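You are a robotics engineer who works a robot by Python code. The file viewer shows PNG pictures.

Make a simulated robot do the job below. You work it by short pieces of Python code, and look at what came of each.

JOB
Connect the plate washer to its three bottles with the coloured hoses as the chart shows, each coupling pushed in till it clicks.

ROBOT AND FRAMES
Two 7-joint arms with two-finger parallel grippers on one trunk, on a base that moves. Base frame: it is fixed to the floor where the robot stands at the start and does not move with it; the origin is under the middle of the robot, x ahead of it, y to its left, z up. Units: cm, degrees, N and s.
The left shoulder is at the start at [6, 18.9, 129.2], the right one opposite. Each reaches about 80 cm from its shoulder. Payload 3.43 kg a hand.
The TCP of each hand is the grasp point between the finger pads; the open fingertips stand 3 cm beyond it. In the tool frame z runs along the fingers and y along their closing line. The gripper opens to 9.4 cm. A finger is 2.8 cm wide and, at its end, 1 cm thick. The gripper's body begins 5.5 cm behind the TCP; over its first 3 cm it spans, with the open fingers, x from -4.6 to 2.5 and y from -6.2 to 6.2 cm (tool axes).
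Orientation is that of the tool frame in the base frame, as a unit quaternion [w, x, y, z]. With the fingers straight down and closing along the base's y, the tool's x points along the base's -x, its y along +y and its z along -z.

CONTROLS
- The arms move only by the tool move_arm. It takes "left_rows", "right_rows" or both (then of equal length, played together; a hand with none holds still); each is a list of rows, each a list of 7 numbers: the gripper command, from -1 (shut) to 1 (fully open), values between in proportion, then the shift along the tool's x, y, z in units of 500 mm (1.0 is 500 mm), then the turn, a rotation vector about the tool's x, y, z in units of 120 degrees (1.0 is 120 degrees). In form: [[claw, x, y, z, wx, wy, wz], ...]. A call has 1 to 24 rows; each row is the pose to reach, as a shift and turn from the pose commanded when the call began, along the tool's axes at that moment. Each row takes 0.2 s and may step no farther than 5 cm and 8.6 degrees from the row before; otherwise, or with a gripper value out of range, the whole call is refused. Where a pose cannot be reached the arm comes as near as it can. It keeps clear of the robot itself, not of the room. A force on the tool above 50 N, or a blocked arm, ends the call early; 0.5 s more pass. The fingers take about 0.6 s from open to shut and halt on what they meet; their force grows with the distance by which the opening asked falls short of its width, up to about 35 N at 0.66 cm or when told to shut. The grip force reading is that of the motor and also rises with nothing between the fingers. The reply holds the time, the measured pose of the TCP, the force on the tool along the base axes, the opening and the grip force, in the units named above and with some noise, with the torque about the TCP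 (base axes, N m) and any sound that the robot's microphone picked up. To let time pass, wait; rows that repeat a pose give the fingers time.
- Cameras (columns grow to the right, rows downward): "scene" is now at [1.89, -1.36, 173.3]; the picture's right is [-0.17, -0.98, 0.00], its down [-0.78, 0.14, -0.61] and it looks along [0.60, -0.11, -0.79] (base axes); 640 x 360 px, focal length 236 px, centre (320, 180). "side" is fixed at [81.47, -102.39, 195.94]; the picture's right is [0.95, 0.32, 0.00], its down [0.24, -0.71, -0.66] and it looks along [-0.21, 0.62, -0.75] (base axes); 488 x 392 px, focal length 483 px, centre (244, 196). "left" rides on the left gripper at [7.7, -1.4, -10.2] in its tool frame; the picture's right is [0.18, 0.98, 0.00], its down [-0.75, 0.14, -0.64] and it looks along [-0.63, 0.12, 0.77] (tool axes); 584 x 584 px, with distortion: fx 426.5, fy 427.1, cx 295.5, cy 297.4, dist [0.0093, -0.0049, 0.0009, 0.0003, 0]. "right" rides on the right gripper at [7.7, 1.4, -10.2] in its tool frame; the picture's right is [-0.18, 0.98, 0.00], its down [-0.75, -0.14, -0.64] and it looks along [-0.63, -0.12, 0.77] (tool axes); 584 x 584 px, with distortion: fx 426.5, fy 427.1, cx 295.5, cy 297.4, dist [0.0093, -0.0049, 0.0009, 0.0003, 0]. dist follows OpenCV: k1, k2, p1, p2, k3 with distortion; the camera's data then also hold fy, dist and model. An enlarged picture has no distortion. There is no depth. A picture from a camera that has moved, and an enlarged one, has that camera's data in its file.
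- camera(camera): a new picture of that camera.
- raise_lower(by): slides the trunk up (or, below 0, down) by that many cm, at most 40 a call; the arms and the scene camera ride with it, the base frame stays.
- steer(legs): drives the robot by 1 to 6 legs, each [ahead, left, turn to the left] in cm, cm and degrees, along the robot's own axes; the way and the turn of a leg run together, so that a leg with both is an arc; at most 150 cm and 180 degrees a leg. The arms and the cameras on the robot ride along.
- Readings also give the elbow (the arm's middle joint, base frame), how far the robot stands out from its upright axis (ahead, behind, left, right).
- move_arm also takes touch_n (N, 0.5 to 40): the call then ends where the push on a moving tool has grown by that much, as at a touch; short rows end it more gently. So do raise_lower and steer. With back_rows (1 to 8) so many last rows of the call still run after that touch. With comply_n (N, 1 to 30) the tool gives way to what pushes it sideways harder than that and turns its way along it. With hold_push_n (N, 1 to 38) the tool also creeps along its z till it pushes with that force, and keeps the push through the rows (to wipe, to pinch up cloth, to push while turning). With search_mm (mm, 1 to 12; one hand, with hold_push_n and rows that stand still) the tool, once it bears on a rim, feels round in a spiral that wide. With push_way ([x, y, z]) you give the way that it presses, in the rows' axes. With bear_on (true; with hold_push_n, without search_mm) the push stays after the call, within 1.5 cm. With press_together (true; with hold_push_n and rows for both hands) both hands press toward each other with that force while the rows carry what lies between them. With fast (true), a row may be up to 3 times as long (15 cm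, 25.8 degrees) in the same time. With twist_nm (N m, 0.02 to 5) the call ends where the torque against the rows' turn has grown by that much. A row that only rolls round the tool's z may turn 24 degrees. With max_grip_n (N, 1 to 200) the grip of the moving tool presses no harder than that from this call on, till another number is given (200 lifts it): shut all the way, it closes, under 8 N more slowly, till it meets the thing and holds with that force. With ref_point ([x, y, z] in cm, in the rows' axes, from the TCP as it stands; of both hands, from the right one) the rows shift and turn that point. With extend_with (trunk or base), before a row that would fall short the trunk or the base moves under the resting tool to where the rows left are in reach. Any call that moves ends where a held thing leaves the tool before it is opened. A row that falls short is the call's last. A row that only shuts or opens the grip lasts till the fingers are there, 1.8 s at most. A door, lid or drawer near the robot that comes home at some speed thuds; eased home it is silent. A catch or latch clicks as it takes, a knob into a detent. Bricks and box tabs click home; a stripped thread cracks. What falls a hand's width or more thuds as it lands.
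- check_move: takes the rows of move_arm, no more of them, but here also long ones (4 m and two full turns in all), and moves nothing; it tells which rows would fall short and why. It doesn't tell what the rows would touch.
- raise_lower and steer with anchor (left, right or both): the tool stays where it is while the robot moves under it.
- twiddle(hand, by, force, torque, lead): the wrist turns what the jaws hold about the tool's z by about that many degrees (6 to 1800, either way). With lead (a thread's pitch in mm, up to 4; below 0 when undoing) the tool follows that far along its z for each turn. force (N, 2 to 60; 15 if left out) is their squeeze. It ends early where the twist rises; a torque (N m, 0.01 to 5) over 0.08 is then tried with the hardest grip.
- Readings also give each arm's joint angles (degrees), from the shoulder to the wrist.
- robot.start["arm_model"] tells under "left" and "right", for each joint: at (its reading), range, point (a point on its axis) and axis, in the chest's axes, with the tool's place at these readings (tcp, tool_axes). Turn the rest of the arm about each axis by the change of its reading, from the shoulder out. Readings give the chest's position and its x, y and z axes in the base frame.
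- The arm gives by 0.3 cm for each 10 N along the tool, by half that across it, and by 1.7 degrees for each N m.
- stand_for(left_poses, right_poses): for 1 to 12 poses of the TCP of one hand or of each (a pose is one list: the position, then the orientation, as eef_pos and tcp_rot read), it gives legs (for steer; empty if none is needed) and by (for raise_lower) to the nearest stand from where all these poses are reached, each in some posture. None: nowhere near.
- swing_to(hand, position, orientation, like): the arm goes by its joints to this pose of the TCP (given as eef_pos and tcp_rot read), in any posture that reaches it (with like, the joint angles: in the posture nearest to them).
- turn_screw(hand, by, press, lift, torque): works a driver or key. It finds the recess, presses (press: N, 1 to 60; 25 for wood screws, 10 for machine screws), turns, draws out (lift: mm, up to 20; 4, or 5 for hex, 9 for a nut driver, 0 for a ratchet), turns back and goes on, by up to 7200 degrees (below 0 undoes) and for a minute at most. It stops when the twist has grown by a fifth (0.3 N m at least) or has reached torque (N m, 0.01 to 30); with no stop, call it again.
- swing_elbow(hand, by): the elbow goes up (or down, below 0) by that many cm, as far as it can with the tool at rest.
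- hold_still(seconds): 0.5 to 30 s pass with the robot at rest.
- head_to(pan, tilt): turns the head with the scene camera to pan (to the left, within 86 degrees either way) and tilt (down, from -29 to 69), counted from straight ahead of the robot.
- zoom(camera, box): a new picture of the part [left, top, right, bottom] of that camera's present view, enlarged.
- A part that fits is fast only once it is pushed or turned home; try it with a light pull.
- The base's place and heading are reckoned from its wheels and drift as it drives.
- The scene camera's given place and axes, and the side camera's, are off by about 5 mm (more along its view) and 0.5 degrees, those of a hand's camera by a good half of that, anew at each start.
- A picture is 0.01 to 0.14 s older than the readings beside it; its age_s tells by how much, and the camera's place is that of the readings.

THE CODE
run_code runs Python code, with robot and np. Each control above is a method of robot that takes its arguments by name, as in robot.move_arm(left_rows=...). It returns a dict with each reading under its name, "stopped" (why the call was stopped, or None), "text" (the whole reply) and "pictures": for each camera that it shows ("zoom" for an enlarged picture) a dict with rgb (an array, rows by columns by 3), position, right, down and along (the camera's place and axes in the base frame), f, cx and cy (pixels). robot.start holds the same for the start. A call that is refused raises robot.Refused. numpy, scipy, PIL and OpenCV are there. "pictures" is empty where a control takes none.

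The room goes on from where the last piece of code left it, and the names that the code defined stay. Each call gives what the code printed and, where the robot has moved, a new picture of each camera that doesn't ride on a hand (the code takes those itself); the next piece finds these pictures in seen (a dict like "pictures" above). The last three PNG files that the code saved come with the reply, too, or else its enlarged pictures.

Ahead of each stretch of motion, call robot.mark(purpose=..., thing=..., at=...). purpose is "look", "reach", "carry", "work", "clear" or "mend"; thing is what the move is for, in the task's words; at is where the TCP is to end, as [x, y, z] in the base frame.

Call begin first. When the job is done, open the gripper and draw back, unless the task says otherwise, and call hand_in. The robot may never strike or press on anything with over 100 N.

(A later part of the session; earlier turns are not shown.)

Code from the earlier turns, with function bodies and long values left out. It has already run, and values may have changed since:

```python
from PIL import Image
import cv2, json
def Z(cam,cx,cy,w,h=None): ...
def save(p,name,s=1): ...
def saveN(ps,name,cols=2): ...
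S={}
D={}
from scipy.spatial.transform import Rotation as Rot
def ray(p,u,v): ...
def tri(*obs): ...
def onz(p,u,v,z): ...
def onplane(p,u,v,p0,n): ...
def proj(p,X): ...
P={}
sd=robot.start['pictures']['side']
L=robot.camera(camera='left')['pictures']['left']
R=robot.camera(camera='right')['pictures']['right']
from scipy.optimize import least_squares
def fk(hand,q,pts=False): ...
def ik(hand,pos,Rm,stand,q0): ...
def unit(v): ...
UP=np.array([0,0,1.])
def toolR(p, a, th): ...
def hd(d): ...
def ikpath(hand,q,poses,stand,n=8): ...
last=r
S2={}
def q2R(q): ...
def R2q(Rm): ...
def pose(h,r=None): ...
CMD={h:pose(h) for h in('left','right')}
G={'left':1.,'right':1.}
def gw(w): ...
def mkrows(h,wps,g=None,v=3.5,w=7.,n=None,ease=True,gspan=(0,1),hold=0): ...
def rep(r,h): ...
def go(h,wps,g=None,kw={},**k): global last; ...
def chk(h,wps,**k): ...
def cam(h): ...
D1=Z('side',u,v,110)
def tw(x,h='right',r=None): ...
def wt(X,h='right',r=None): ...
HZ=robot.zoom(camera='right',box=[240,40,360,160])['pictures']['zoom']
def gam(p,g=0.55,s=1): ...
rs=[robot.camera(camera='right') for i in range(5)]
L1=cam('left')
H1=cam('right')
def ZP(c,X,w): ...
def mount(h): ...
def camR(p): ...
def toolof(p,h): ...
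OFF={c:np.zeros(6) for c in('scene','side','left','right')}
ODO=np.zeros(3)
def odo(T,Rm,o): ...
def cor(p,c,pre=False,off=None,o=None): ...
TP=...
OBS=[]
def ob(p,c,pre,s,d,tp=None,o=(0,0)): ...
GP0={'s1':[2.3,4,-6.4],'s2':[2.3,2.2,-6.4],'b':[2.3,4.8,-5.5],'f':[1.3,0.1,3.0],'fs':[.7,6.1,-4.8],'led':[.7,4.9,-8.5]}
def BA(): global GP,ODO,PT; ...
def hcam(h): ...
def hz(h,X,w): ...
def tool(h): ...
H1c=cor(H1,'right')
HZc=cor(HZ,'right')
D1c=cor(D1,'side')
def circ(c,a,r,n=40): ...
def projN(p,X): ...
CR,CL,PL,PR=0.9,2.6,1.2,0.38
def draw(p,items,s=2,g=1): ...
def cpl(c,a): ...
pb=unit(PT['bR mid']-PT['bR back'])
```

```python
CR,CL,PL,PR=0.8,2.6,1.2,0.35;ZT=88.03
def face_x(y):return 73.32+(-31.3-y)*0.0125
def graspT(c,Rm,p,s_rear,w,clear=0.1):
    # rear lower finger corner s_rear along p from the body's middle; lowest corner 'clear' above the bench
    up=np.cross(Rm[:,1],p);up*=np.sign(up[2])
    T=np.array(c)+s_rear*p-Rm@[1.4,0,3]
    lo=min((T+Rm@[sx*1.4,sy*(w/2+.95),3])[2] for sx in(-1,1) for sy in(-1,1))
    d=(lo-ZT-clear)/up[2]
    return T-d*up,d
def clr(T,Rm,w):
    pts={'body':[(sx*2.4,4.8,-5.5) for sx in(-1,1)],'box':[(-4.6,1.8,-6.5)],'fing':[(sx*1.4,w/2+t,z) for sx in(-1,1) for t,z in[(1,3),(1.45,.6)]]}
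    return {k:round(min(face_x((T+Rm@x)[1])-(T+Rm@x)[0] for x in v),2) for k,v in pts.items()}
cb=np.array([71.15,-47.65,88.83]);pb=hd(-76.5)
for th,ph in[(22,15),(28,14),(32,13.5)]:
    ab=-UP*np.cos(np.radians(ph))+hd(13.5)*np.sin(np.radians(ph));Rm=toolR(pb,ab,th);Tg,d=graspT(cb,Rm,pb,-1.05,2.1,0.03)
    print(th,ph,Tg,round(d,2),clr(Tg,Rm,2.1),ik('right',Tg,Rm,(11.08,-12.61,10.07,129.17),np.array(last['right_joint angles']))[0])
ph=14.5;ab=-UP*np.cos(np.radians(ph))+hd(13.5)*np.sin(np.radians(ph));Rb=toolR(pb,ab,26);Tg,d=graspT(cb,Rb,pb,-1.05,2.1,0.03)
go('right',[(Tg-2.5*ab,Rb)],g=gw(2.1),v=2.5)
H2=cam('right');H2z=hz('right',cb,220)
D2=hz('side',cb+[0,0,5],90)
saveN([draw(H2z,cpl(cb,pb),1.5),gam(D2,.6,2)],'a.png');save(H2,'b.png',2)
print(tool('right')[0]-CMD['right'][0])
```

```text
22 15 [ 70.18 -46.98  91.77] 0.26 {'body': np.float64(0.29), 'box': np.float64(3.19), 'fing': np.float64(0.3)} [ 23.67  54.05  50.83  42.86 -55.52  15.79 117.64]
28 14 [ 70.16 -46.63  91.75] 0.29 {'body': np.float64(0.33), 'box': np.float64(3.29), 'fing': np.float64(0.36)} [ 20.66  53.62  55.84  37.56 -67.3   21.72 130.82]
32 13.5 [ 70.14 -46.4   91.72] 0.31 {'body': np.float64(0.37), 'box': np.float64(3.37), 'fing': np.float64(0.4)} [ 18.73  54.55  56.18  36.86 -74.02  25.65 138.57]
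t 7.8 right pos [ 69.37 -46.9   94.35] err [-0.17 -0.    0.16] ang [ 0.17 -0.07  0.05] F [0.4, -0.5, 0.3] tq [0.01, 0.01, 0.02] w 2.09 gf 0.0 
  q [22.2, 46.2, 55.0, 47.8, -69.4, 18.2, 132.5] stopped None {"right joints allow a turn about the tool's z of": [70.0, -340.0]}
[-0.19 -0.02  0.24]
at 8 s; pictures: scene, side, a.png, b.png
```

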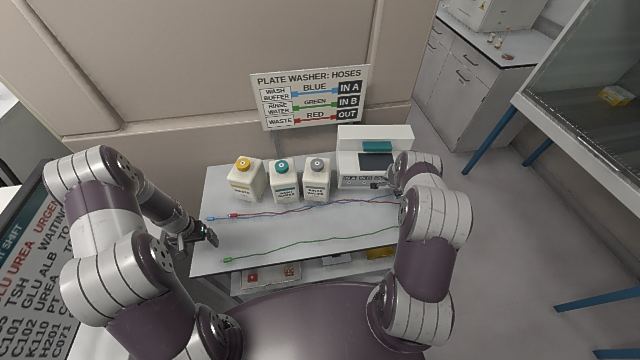

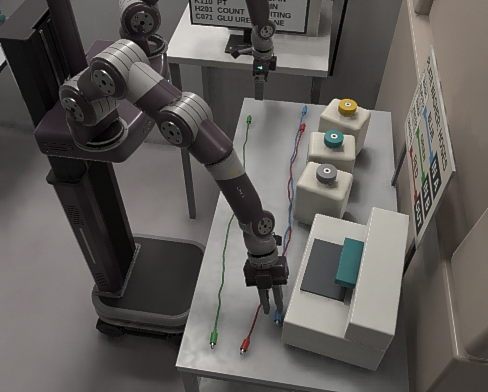

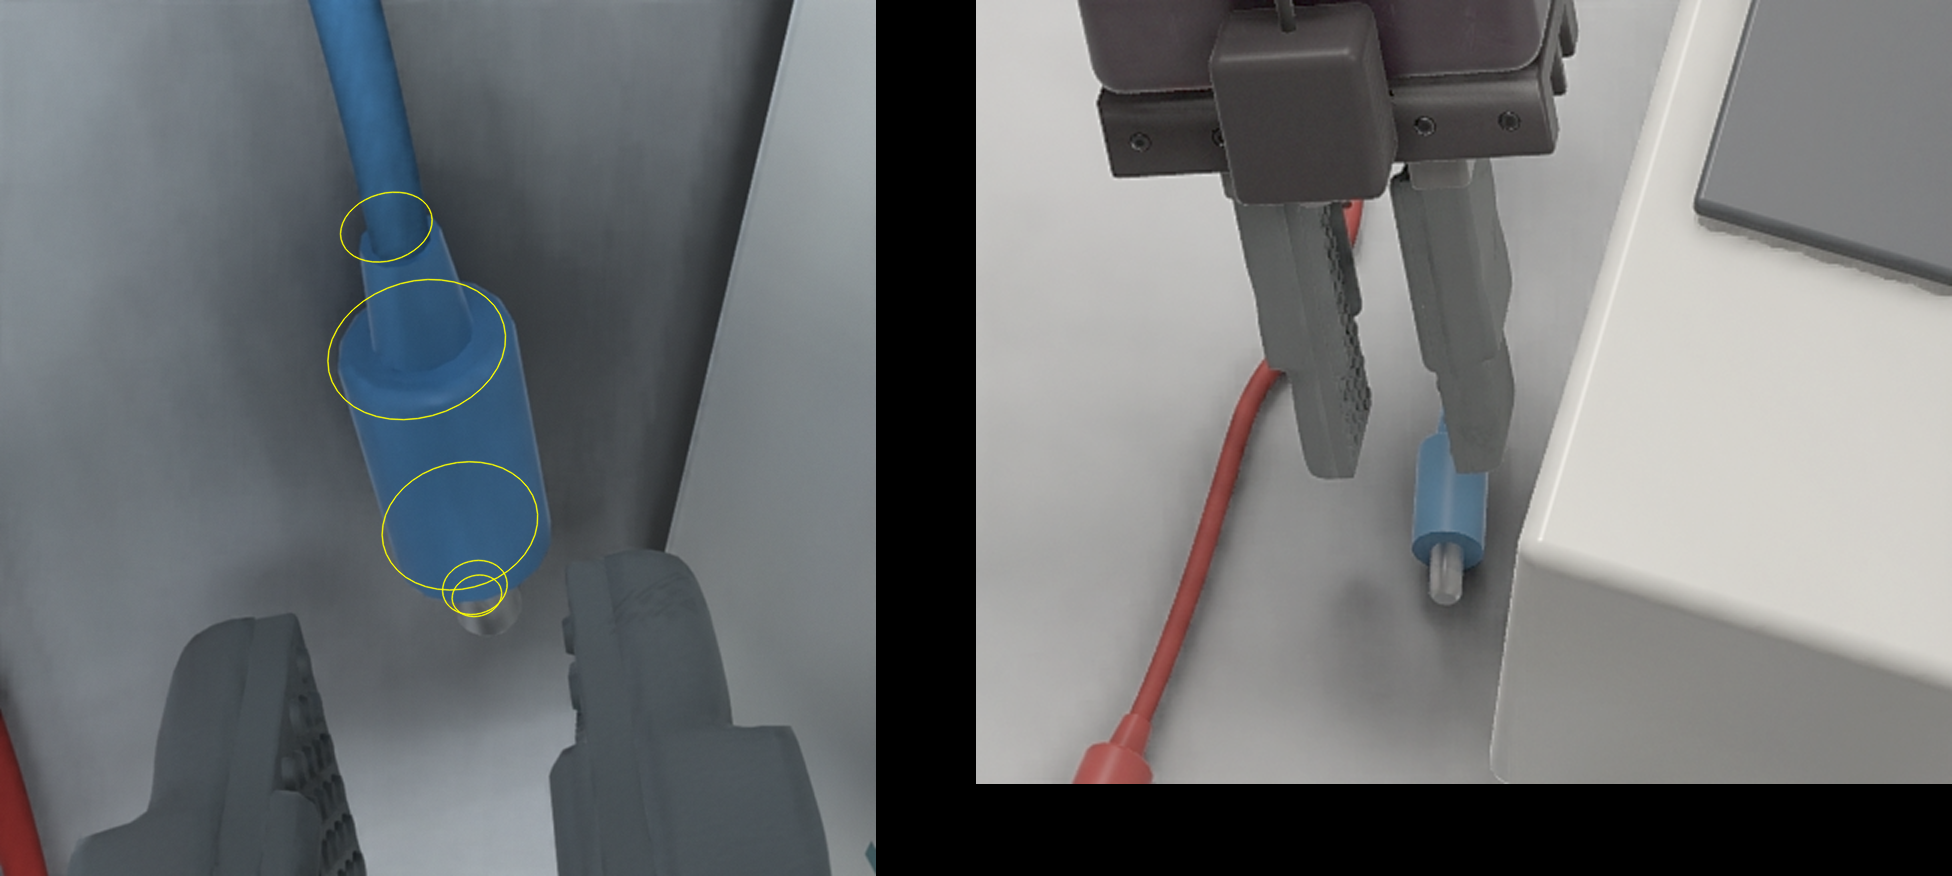

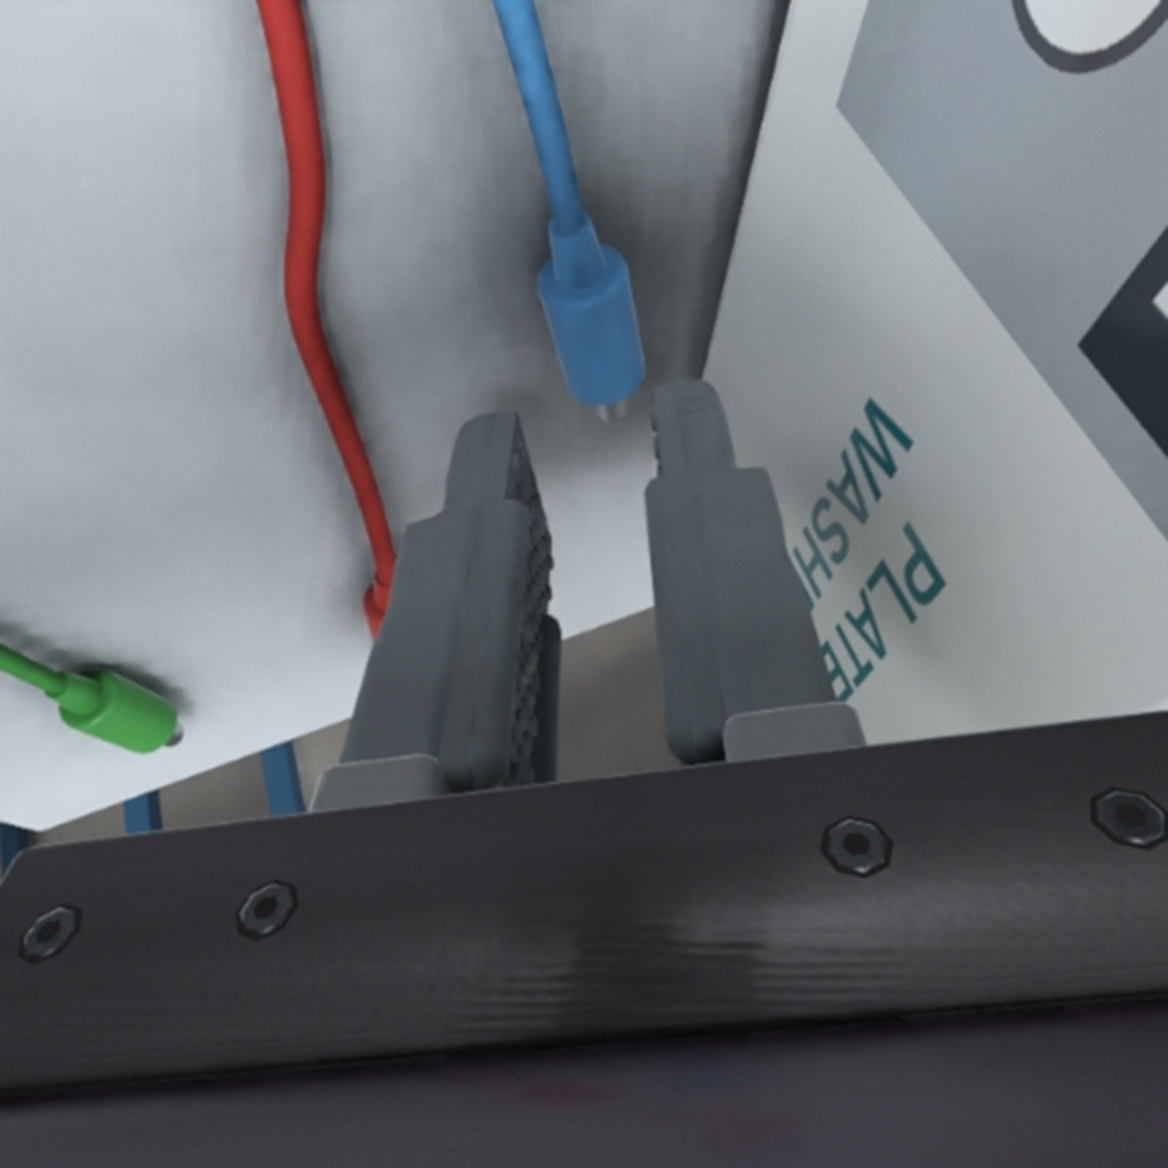

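```python
from scipy.spatial import ConvexHull
from scipy.ndimage import map_coordinates, gaussian_filter
def colmap(p,col):
    im=gaussian_filter(p['rgb'].astype(float),(1,1,0))+6;s=im.sum(2);r,g,b=[im[...,i]/s for i in range(3)]
    return {'b':b-r,'g':g-(r+b)/2,'r':r-(g+b)/2}[col]
def bodypts(c,a):return np.r_[circ(c+a*CL/2,a,CR*.99),circ(c-a*(CL/2-.15),a,CR*.99),circ(c-a*CL/2,a,CR-.13)]
def fitc(ps,col,c0,a0,prior=None,rng=0.3,it=3,show=True):
    # prior(c,a) -> extra residuals
    c=np.array(c0,float);a=unit(a0);maps=[colmap(p,col) for p in ps]
    for k in range(it):
        E=[]
        for p,m in zip(ps,maps):
            uv=projN(p,bodypts(c,a));h=uv[ConvexHull(uv).vertices];sc_=p['f']/((c-p['position'])@p['along'])
            h=np.r_[h,h[:1]];L_=np.r_[0,np.cumsum(np.linalg.norm(np.diff(h,axis=0),axis=1))];t=np.linspace(0,L_[-1],120,endpoint=False)
            q=np.c_[np.interp(t,L_,h[:,0]),np.interp(t,L_,h[:,1])];tg=np.roll(q,-1,0)-np.roll(q,1,0);n=np.c_[tg[:,1],-tg[:,0]];n/=np.linalg.norm(n,axis=1)[:,None]
            s=np.linspace(-1,1,61)*rng/(1+k*.6)*sc_;pts=[]
            for qi,ni in zip(q,n):
                X=qi+np.outer(s,ni)
                if X.min()<1 or X[:,0].max()>m.shape[1]-1 or X[:,1].max()>m.shape[0]-1:continue
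                v=map_coordinates(m,[X[:,1]-.5,X[:,0]-.5],order=1);hi,lo=v[:5].mean(),v[-5:].mean()
                if hi-lo<0.09 or lo>0.11:continue
                j=np.argmax(v<(hi+lo)/2);pts.append((X[j]+X[j-1])/2)
            E.append((np.array(pts).reshape(-1,2),sc_))
        e1=unit(np.cross(a,[.3,.5,.8]));e2=np.cross(a,e1)
        def un(x):return c+x[:3],unit(a+x[3]*e1+x[4]*e2)
        def f(x):
            cc,aa=un(x);res=[]
            for p,(pts,sc_) in zip(ps,E):
                if len(pts)==0:continue
                eq=ConvexHull(projN(p,bodypts(cc,aa))).equations;d=(pts@eq[:,:2].T+eq[:,2]).max(1)/sc_/0.02
                res.append(np.sign(d)*np.sqrt(np.log1p(d*d))*.5)
            res.append((cc-c0)/2);res.append((aa-unit(a0))/.5)
            if prior:res.append(np.array(prior(cc,aa)))
            return np.concatenate(res)
        s=least_squares(f,np.zeros(5),diff_step=None);c,a=un(s.x)
    if show:print('fit',c,a,'yaw %.1f pitch %.1f'%(np.degrees(np.arctan2(a[1],a[0])),np.degrees(np.arcsin(a[2]))),'n',[len(e[0]) for e in E],'rms %.2f'%np.sqrt(np.mean(s.fun**2)))
    return c,a
flat=lambda c,a:[a[2]/.005]
ontab=lambda c,a:[a[2]/.005,(c[2]-ZT-CR)/.02]
fitc([H2z],'b',cb,pb,flat);fitc([HZc],'b',cb,pb,flat);fitc([H2z,HZc],'b',cb,pb,flat);fitc([H2z,D1c],'b',cb,pb,flat)
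c2,a2=fitc([H2z],'b',cb,pb,ontab)
T,Rm=tool('right')
for x,uv in[((-2.48,-3.93,-6.51),(1139,142)),((-2.48,3.93,-6.51),(1510,121)),((-1.34,-1.17,2.96),(1352,477))]:
    o,d=ray(D2,(uv[0]-976)/2,uv[1]/2);X=T+Rm@x;print('side sees offset',o+d*((X-o)@d)-X)
Image.fromarray(draw(H2z,cpl(c2,a2),1.5)).save('a.png')
```

```text
fit [ 71.15 -47.48  89.14] [ 0.23 -0.97  0.  ] yaw -76.5 pitch 0.1 n [108] rms 0.38
fit [ 71.11 -47.54  89.  ] [ 0.24 -0.97  0.  ] yaw -76.1 pitch 0.0 n [108] rms 0.25
fit [ 71.08 -47.47  89.14] [ 0.24 -0.97  0.  ] yaw -76.2 pitch 0.1 n [107, 109] rms 0.54
fit [ 71.2  -47.67  89.01] [ 0.24 -0.97  0.  ] yaw -76.1 pitch 0.0 n [102, 97] rms 0.47
fit [ 71.25 -47.67  88.84] [ 0.24 -0.97  0.  ] yaw -76.4 pitch 0.1 n [97] rms 0.37
side sees offset [-0.09 -0.01  0.01]
side sees offset [-0.05  0.    0.01]
side sees offset [-0.09  0.01  0.01]
at 8 s; pictures: a.png
```

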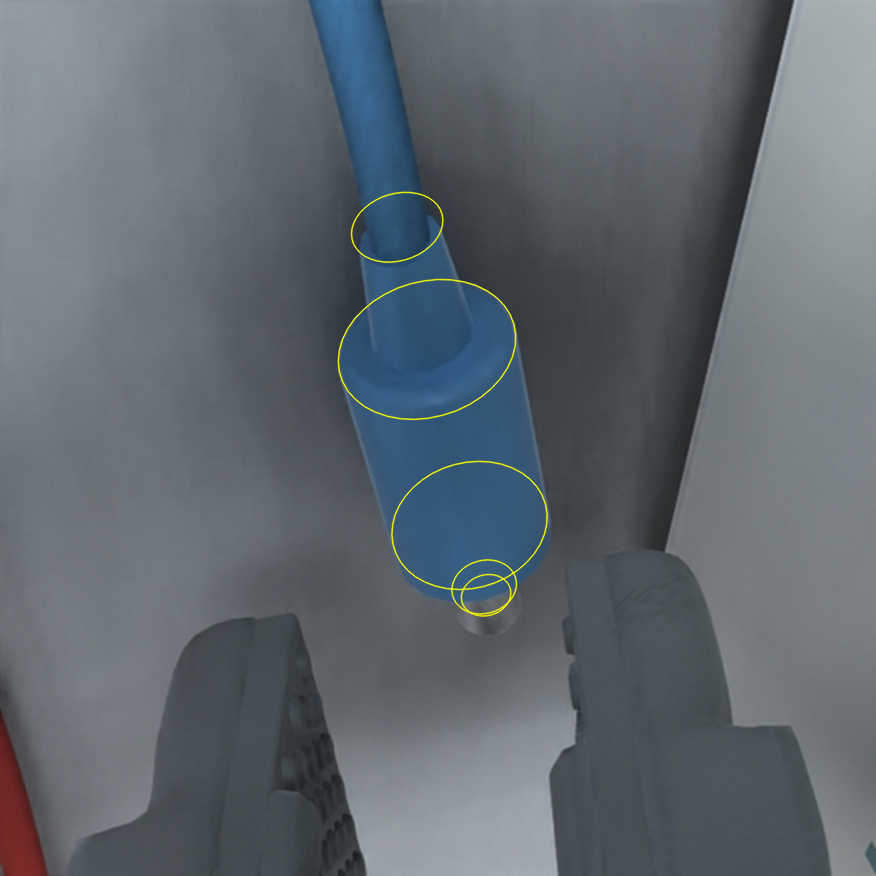

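```python
for CL in(2.6,2.7):
    print(CL);fitc([H2z],'b',cb,pb);fitc([HZc],'b',cb,pb);fitc([D1c],'b',cb,pb);fitc([H2z,HZc],'b',cb,pb)
CL=2.6
c2,a2=fitc([H2z],'b',cb,pb)
saveN([draw(H2z,cpl(c2,a2),1.3),draw(HZc,cpl(c2,a2),1.3)],'a.png')
```

```text
2.6
fit [ 71.24 -47.68  88.9 ] [ 0.21 -0.97  0.14] yaw -77.7 pitch 8.1 n [108] rms 0.14
fit [ 71.13 -47.57  88.94] [ 0.22 -0.97  0.09] yaw -77.1 pitch 5.0 n [108] rms 0.21
fit [ 70.88 -46.23  86.19] [ 0.23 -0.97 -0.02] yaw -76.7 pitch -1.3 n [94] rms 0.28
fit [ 71.13 -47.54  89.  ] [ 0.21 -0.97  0.15] yaw -77.5 pitch 8.4 n [108, 109] rms 0.53
2.7
fit [ 71.25 -47.71  88.88] [ 0.22 -0.97  0.07] yaw -77.0 pitch 4.2 n [108] rms 0.10
fit [ 71.21 -47.68  88.67] [ 0.22 -0.97  0.08] yaw -77.0 pitch 4.4 n [108] rms 0.16
fit [ 70.86 -46.09  85.93] [ 0.23 -0.97  0.09] yaw -76.9 pitch 5.2 n [95] rms 0.28
fit [ 71.1  -47.48  89.06] [ 0.23 -0.97  0.03] yaw -76.7 pitch 1.6 n [108, 109] rms 0.56
fit [ 71.24 -47.68  88.9 ] [ 0.21 -0.97  0.14] yaw -77.7 pitch 8.1 n [108] rms 0.14
at 8 s; pictures: a.png
```

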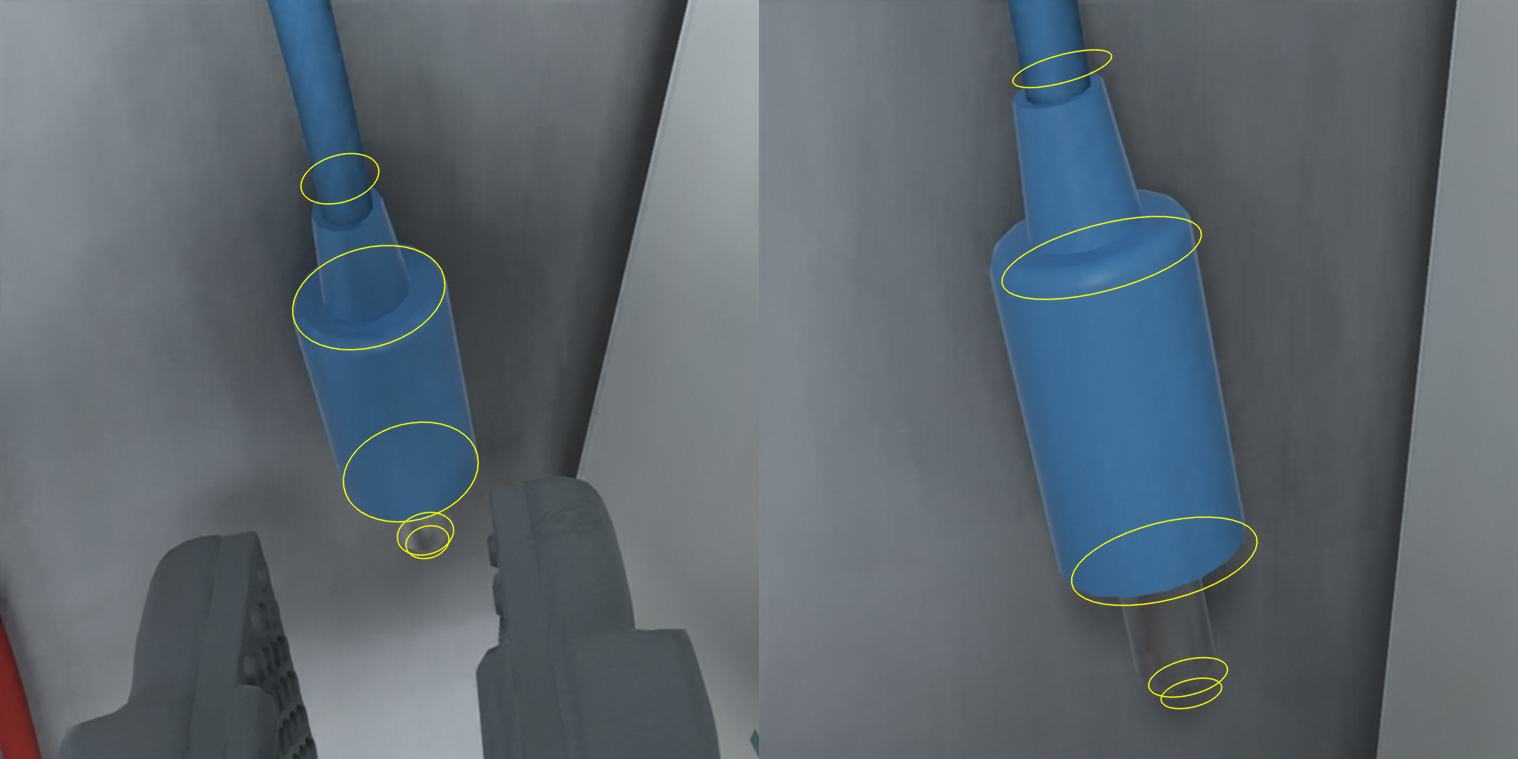

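```python
CL=2.7;PR=0.32
def cpl(c,a):
    a=unit(a);c=np.array(c);return[(c+a*CL/2,a,CR),(c-a*(CL/2-.15),a,CR),(c+a*(CL/2+PL),a,.2),(c+a*(CL/2+PL-.15),a,PR),(c-a*(CL/2+1.0),a,.33)]
def sync(h):CMD[h]=tool(h)
sync('right');cb=np.array([71.23,-47.71,88.88]);pb=hd(-76.5)
Tg,d=graspT(cb,Rb,pb,-1.05,2.1,-0.05);print(Tg,d)
r=go('right',[(Tg,Rb)],n=6,kw=dict(touch_n=3))
print(r['text'][-300:])
if not r['stopped'] or np.linalg.norm(pose('right')[0]-Tg)<0.25:
    r=go('right',[CMD['right']],g=-1,n=1,kw=dict(max_grip_n=8))
H3z=hz('right',cb,220);D3=hz('side',cb+[0,0,5],90)
c3,a3=fitc([H3z],'b',cb,pb)
saveN([draw(H3z,cpl(c3,a3),1.3),gam(D3,.6,2)],'a.png')
```

```text
[ 70.27 -46.8   91.69] 0.41237511226612933
t 9.8 right pos [ 70.32 -46.68  91.71] err [0.05 0.12 0.02] ang [-0.17  0.19 -0.13] F [-1.2, -0.2, 0.2] tq [0.0, 0.05, 0.02] w 2.09 gf 0.0 
  q [21.6, 54.0, 51.6, 43.0, -68.3, 19.1, 131.7] stopped stopped in row 6 (right hand): the force on the tool changed by as much as was asked; the commanded pose now lies on the row's line, as far along as the tool got {"right joints allow a turn about the tool's z of": [70.0, -340.0], 'stopped in row 6 (right hand)': "the force on the tool changed by as much as was asked; the commanded pose now lies on the row's line, as far along as the tool got"}
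.2, -12.71, 129.22]
chest axes: [[0.9846, 0.1749, -0.0019], [-0.1749, 0.9846, 0.0001], [0.0019, 0.0003, 1.0]]
head pan, tilt: [-9.9, 52.3]
stopped in row 6 (right hand): the force on the tool changed by as much as was asked; the commanded pose now lies on the row's line, as far along as the tool got
t 10.6 right pos [ 70.31 -46.75  91.7 ] err [-0.01 -0.07 -0.01] ang [0.08 0.11 0.07] F [0.3, 0.2, -0.2] tq [-0.01, -0.02, -0.03] w 1.52 gf 9.6 
  q [21.7, 54.3, 51.0, 43.2, -67.9, 19.1, 131.1] stopped None {'left_mean force': [0.35, -0.3, -0.15], 'right_mean force': [0.04, -0.03, 0.06], "right joints allow a turn about the tool's z of": [70.0, -340.0]}
fit [ 71.35 -47.75  88.79] [ 0.24 -0.97  0.1 ] yaw -76.2 pitch 5.7 n [71] rms 0.35
at 11 s; pictures: scene, side, a.png
```

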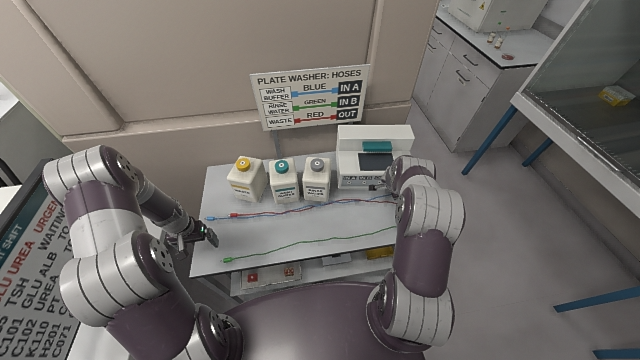

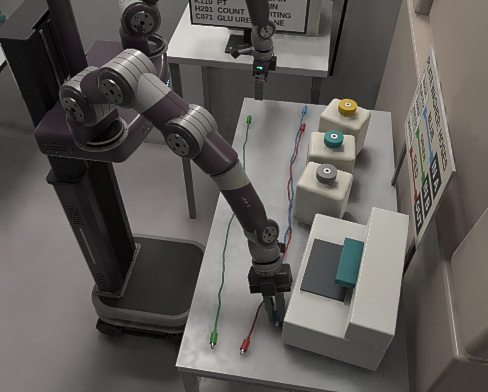

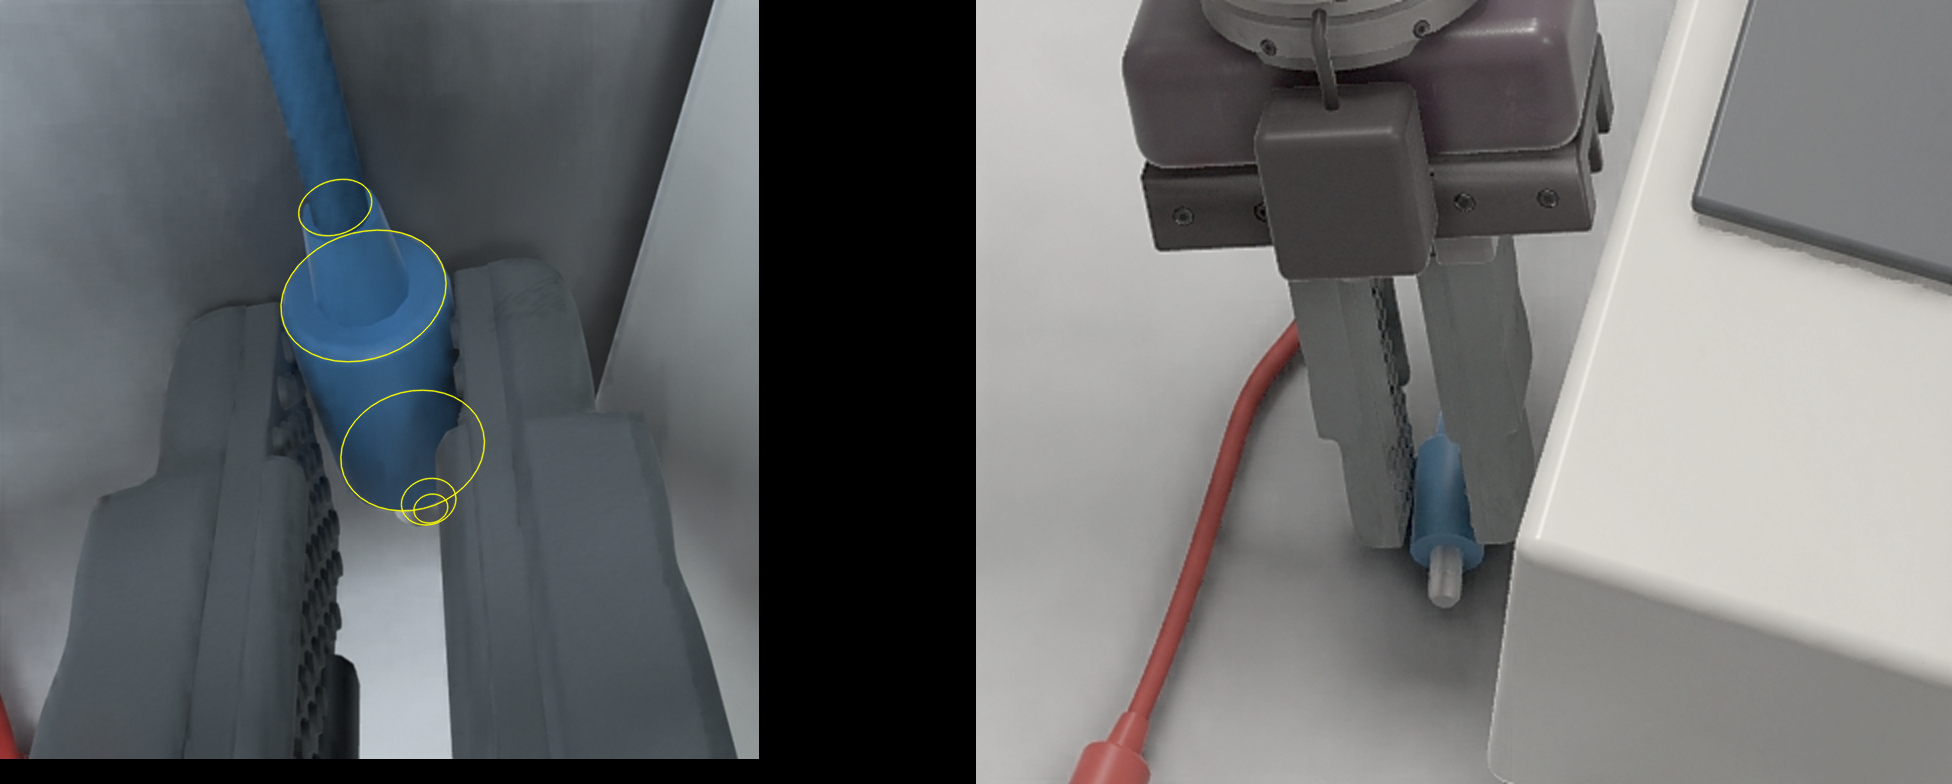

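```python
H2c=cor(H2,'right')
print('red',[onz(H2c,u/2,v/2,88.3) for u,v in[(310,170),(297,270),(340,420),(375,530)]])
c3=np.array([71.27,-47.72,88.88]);T,Rm=tool('right');sync('right');cin=Rm.T@(c3-T)
pn=hd(-84);an=-UP*np.cos(np.radians(3.5))+hd(6)*np.sin(np.radians(3.5));cn=np.array([68.8,-47.8,88.95])
Rn=toolR(pn,an,26);Rh=Rot.from_matrix([Rm,Rn]).mean().as_matrix()
robot.mark(purpose='carry',thing='blue hose coupling, out from the washer front',at=(cn-Rn@cin).tolist())
go('right',[((c3+cn)/2+[-.1,0,.2]-Rh@cin,Rh),(cn-Rn@cin,Rn)],n=4)
H4z=hz('right',cn,220);D4=hz('side',cn+[0,0,5],90)
c4,a4=fitc([H4z],'b',cn,pn)
saveN([draw(H4z,cpl(c4,a4),1.3),gam(D4,.6,2)],'a.png')
```

```text
red [array([ 66.88, -44.09,  88.3 ]), array([ 66.29, -45.74,  88.3 ]), array([ 66.24, -49.39,  88.3 ]), array([ 66.26, -53.43,  88.3 ])]
t 11.9 right pos [ 68.56 -46.67  91.75] err [ 0.01  0.02 -0.1 ] ang [-0.31 -0.03  0.05] F [-0.1, 0.0, 0.2] tq [0.0, -0.02, 0.04] w 1.51 gf 8.9 
  q [19.5, 61.1, 37.0, 49.1, -50.7, 32.2, 118.8] stopped None {"right joints allow a turn about the tool's z of": [60.0, -300.0]}
fit [ 68.75 -47.72  88.95] [ 0.04 -0.98 -0.2 ] yaw -87.9 pitch -11.7 n [66] rms 0.40
at 12 s; pictures: scene, side, a.png
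```

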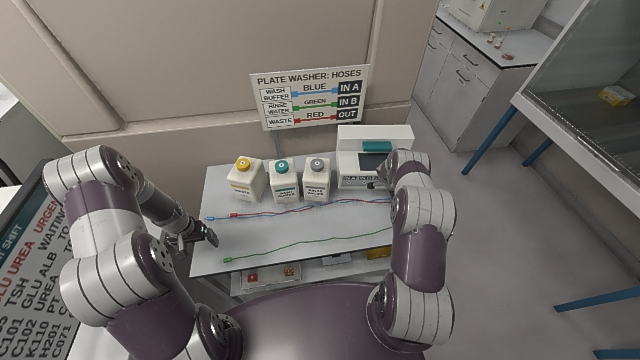

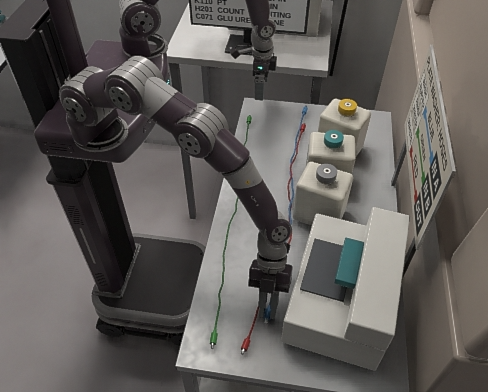

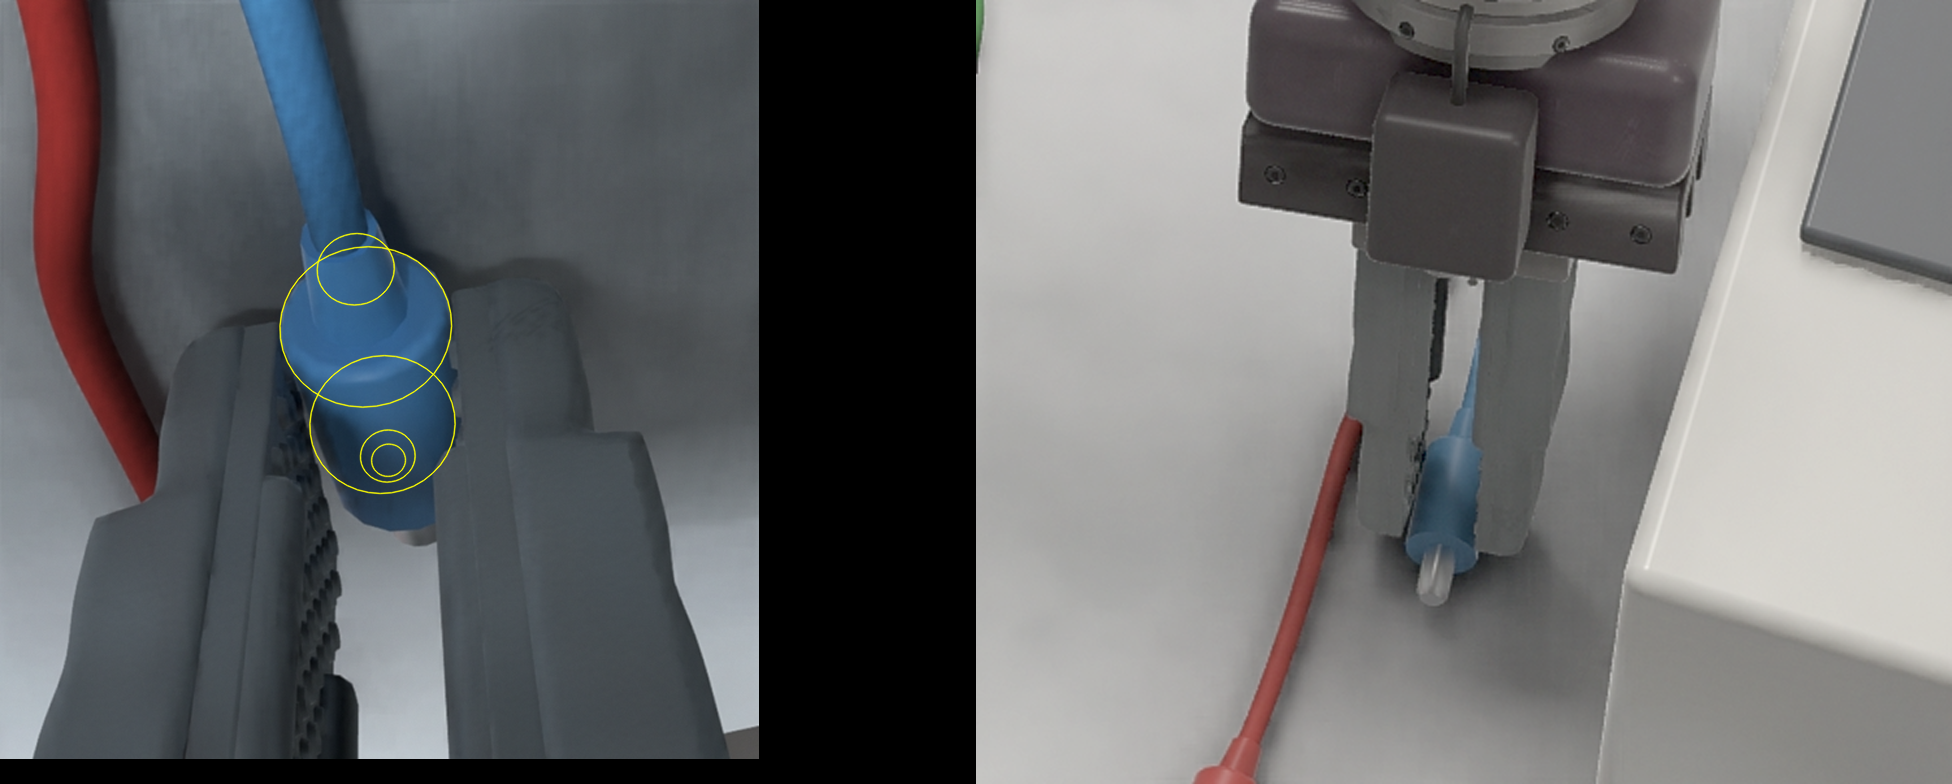

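```python
Rn2=toolR(pn,an,12);Tg,d=graspT(cn,Rn2,pn,-1.78,2.0,0.05);print(Tg,d,clr(Tg,Rn2,2.0))
robot.mark(purpose='reach',thing='blue hose coupling (washer end)',at=Tg.tolist())
def run(h,rows,final,g,**kw):
    global last
    r=robot.move_arm(**{h+'_rows':rows},**kw);last=r;G[h]=g;CMD[h]=final;rep(r,h)
    if r['stopped'] or 'hold_push_n' in kw:CMD[h]=pose(h,r)
    return r
G['right']=gw(2.0)
rows=[[gw(2.0)]+[0]*6]+mkrows('right',[(Tg,Rn2)],n=3);rows+=[[-1]+rows[-1][1:]]
run('right',rows,(Tg,Rn2),-1,max_grip_n=200)
H4z=hz('right',cn,220);D4=hz('side',cn+[0,0,5],90)
saveN([draw(H4z,cpl(cn-[0,0,.07],pn+[0,0,.06]),1.3),gam(D4,.6,2)],'a.png')
Image.fromarray(np.clip(colmap(H4z,'b')*500,0,255).astype(np.uint8)).save('b.png')
```

```text
[ 68.54 -46.79  91.42] 0.7523586484454371 {'body': np.float64(0.45), 'box': np.float64(3.34), 'fing': np.float64(2.38)}
t 13.8 right pos [ 68.55 -46.84  91.42] err [ 0.01 -0.05  0.  ] ang [-0.21 -0.13 -0.08] F [0.2, -0.1, 0.6] tq [-0.02, 0.01, 0.0] w 1.45 gf 35.0 
  q [25.1, 65.1, 26.2, 54.8, -22.2, 27.7, 88.5] stopped None {"right joints allow a turn about the tool's z of": [80.0, -260.0]}
at 14 s; pictures: scene, side, a.png, b.png
```

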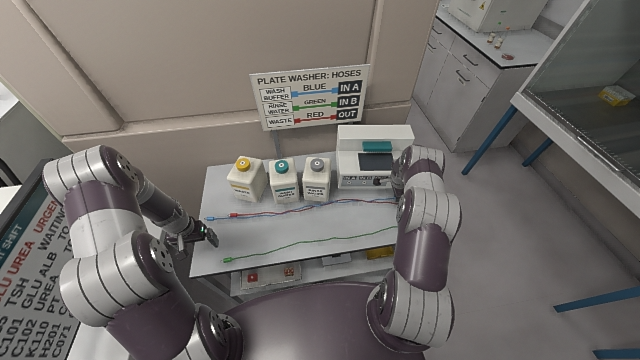

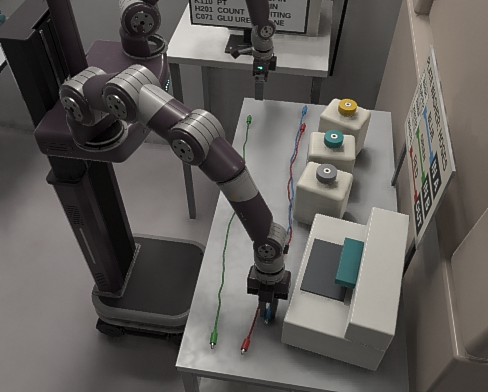

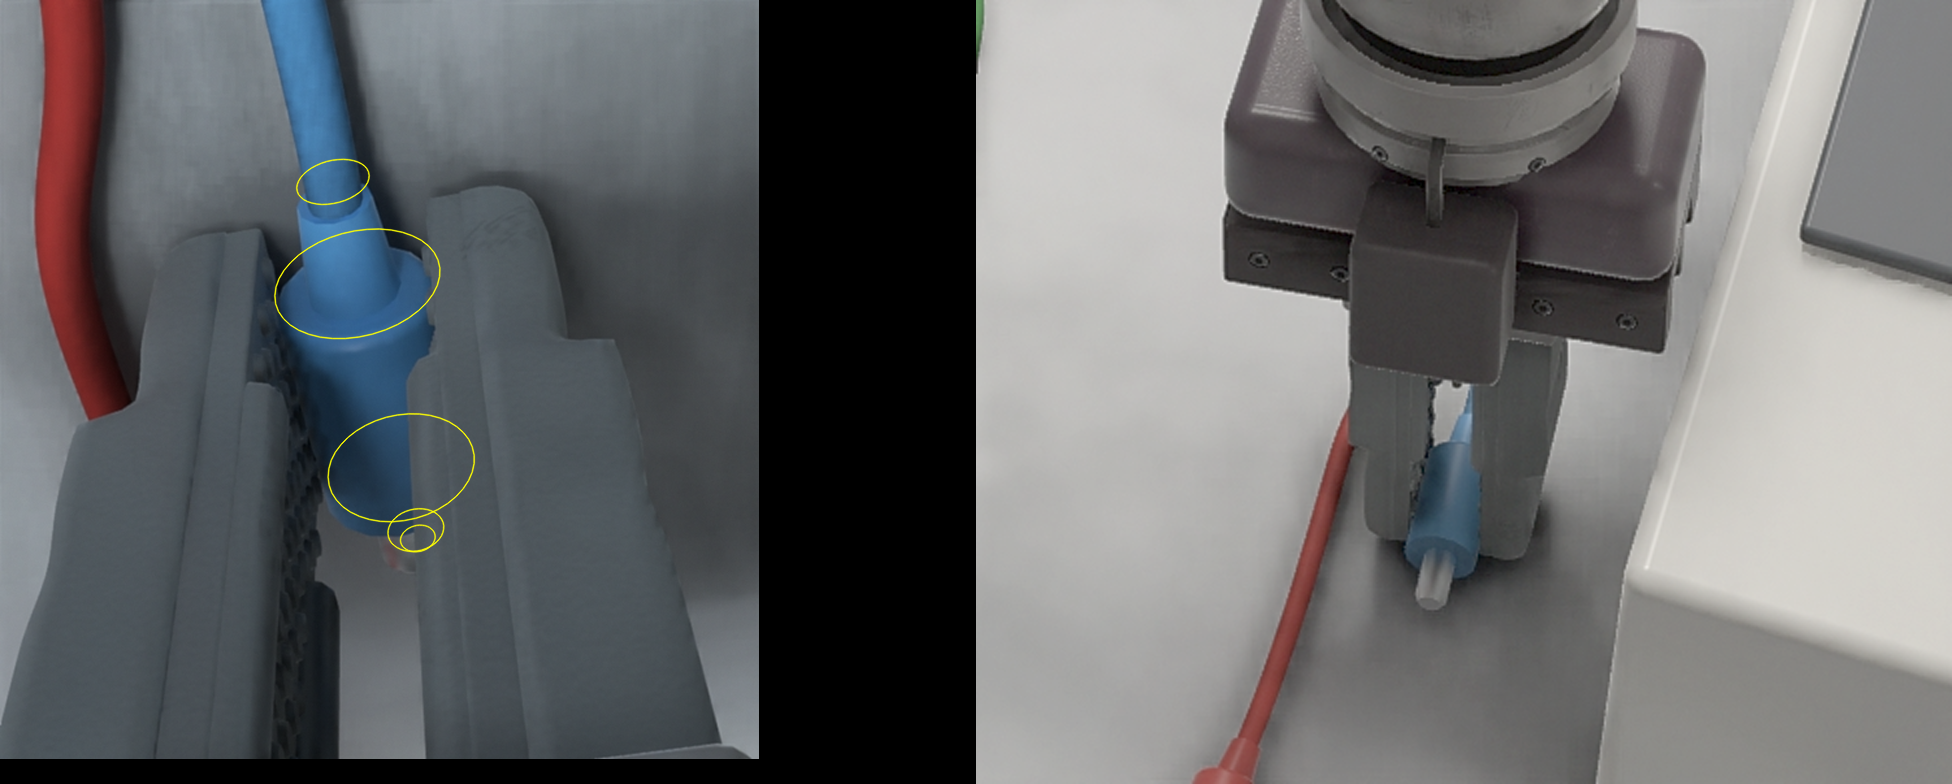

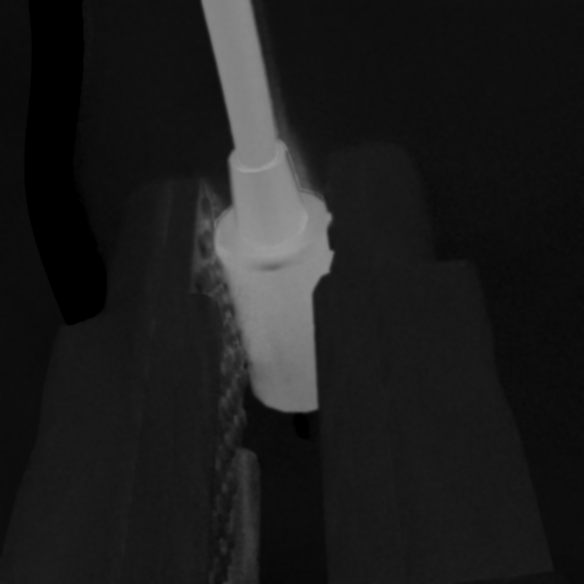

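```python
def fingerhit(p,uv,TR,c,w=1.5):
    T,Rm=TR;o,d=ray(p,*uv);t=np.linspace(max(1,(c-o)@d-12),(c-o)@d+.3,130);X=(o+np.outer(t,d)-T)@Rm
    return np.any((abs(X[:,0])<1.5)&(abs(X[:,1])>w/2-.06)&(abs(X[:,1])<w/2+1.6)&(X[:,2]<3.05))
def fitc(ps,col,c0,a0,prior=None,rng=0.3,it=4,show=True,TR=None):
    c=np.array(c0,float);a=unit(a0);maps=[colmap(p,col) for p in ps]
    for k in range(it):
        E=[]
        for p,m in zip(ps,maps):
            uv=projN(p,bodypts(c,a));h=uv[ConvexHull(uv).vertices];sc_=p['f']/((c-p['position'])@p['along'])
            h=np.r_[h,h[:1]];L_=np.r_[0,np.cumsum(np.linalg.norm(np.diff(h,axis=0),axis=1))];t=np.linspace(0,L_[-1],120,endpoint=False)
            q=np.c_[np.interp(t,L_,h[:,0]),np.interp(t,L_,h[:,1])];tg=np.roll(q,-1,0)-np.roll(q,1,0);n=np.c_[tg[:,1],-tg[:,0]];n/=np.linalg.norm(n,axis=1)[:,None]
            s=np.linspace(-1,1,81)*max(rng/(1+max(k-1,0)*.6),.15)*sc_;pts=[]
            for qi,ni in zip(q,n):
                X=qi+np.outer(s,ni)
                if X.min()<1 or X[:,0].max()>m.shape[1]-1 or X[:,1].max()>m.shape[0]-1:continue
                v=map_coordinates(m,[X[:,1]-.5,X[:,0]-.5],order=1);hi,lo=v[:5].mean(),v[-5:].mean()
                if hi-lo<0.09 or lo>0.55*hi:continue
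                j=np.argmax(v<(hi+lo)/2);x=(X[j]+X[j-1])/2
                if TR is not None and fingerhit(p,x+ni*.03*sc_,TR,c):continue
                pts.append(x)
            E.append((np.array(pts).reshape(-1,2),sc_))
        e1=unit(np.cross(a,[.3,.5,.8]));e2=np.cross(a,e1);sg=[.1,.04,.02,.02,.02,.02][k]
        def un(x):return c+x[:3],unit(a+x[3]*e1+x[4]*e2)
        def f(x):
            cc,aa=un(x);res=[]
            for p,(pts,sc_) in zip(ps,E):
                if len(pts)==0:continue
                eq=ConvexHull(projN(p,bodypts(cc,aa))).equations;d=(pts@eq[:,:2].T+eq[:,2]).max(1)/sc_/sg
                res.append(np.sign(d)*np.sqrt(np.log1p(d*d))*.5)
            res.append((cc-c0)/1);res.append((aa-unit(a0))/(.05 if k==0 else .3))
            if prior:res.append(np.array(prior(cc,aa)))
            return np.concatenate(res)
        s=least_squares(f,np.zeros(5));c,a=un(s.x)
    if show:print('fit',c,a,'yaw %.1f pitch %.1f'%(np.degrees(np.arctan2(a[1],a[0])),np.degrees(np.arcsin(a[2]))),'n',[len(e[0]) for e in E],'rms %.2f'%np.sqrt(np.mean(s.fun**2)))
    return c,a
HELD={}
def inhand(h,col,c0=None,a0=None,extra=[],zs=.15):
    T,Rm=tool(h)
    if c0 is None:c0=T+Rm@HELD[h][0];a0=Rm@HELD[h][1]
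    p=hz(h,c0,220);v=unit(c0-p['position'])
    c,a=fitc([p]+extra,col,c0,a0,lambda c,a:[(c-T)@Rm[:,1]/.05,a@Rm[:,1]/.01,(c-c0)@v/zs],TR=(T,Rm))
    HELD[h]=(Rm.T@(c-T),Rm.T@a);print(' in tool',HELD[h],'theta %.1f'%np.degrees(np.arcsin(HELD[h][1][2])),'tip',HELD[h][0]+HELD[h][1]*(CL/2+PL))
    return p,c,a
p,c,a=inhand('right','b',cn-[0,.1,.07],unit(pn+[0,0,.06]))
p,c,a=inhand('right','b',extra=[D4])
saveN([draw(p,cpl(c,a),1.3),draw(D4,cpl(c,a),4,.6)[700:1400,600:1300]],'a.png')
def holdpose(h,tip,pdir,adir):
    ci,ai=HELD[h];y=unit(np.array([0,1,0])-ai*ai[1]);A=np.c_[ai,y,np.cross(ai,y)]
    Y=toolR(pdir,adir,0)[:,1];pdir=unit(pdir);B=np.c_[pdir,Y,np.cross(pdir,Y)];Rm=B@A.T
    return np.array(tip)-Rm@(ci+ai*(CL/2+PL)),Rm
nw=hd(0.7);S2p=cor(S2['ports'],'scene')
for k,uv in dict(A=(214,180.5),B=(321.5,180.3),O=(429,180)).items():PT[k]=onplane(S2p,*uv,[73.3,-31.3,0],nw);print(k,PT[k])
wps=[holdpose('right',[67.5,-47.5,94],hd(-68),-UP),holdpose('right',[66,-38,98],hd(-35),-UP),holdpose('right',[66.5,-28,95.5],hd(-5),-UP),holdpose('right',PT['A']-3*nw,nw,-UP)]
chk('right',wps)
```

```text
fit [ 68.77 -47.97  88.93] [ 0.1  -0.99  0.09] yaw -84.4 pitch 5.1 n [22] rms 0.23
 in tool (array([-0.48, -0.  ,  2.66]), array([-0.99, -0.  ,  0.12])) theta 7.0 tip [-3.01 -0.01  2.97]
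fit [ 68.78 -47.99  88.9 ] [ 0.1  -0.99  0.12] yaw -84.4 pitch 6.9 n [22, 26] rms 0.34
 in tool (array([-0.49,  0.01,  2.69]), array([-1.  ,  0.  ,  0.09])) theta 5.3 tip [-3.03  0.01  2.92]
A [ 73.24 -26.23  93.85]
B [ 73.32 -32.71  93.8 ]
O [ 73.4  -39.21  93.76]
every row is in reach
at 14 s; pictures: scene, side, a.png
```

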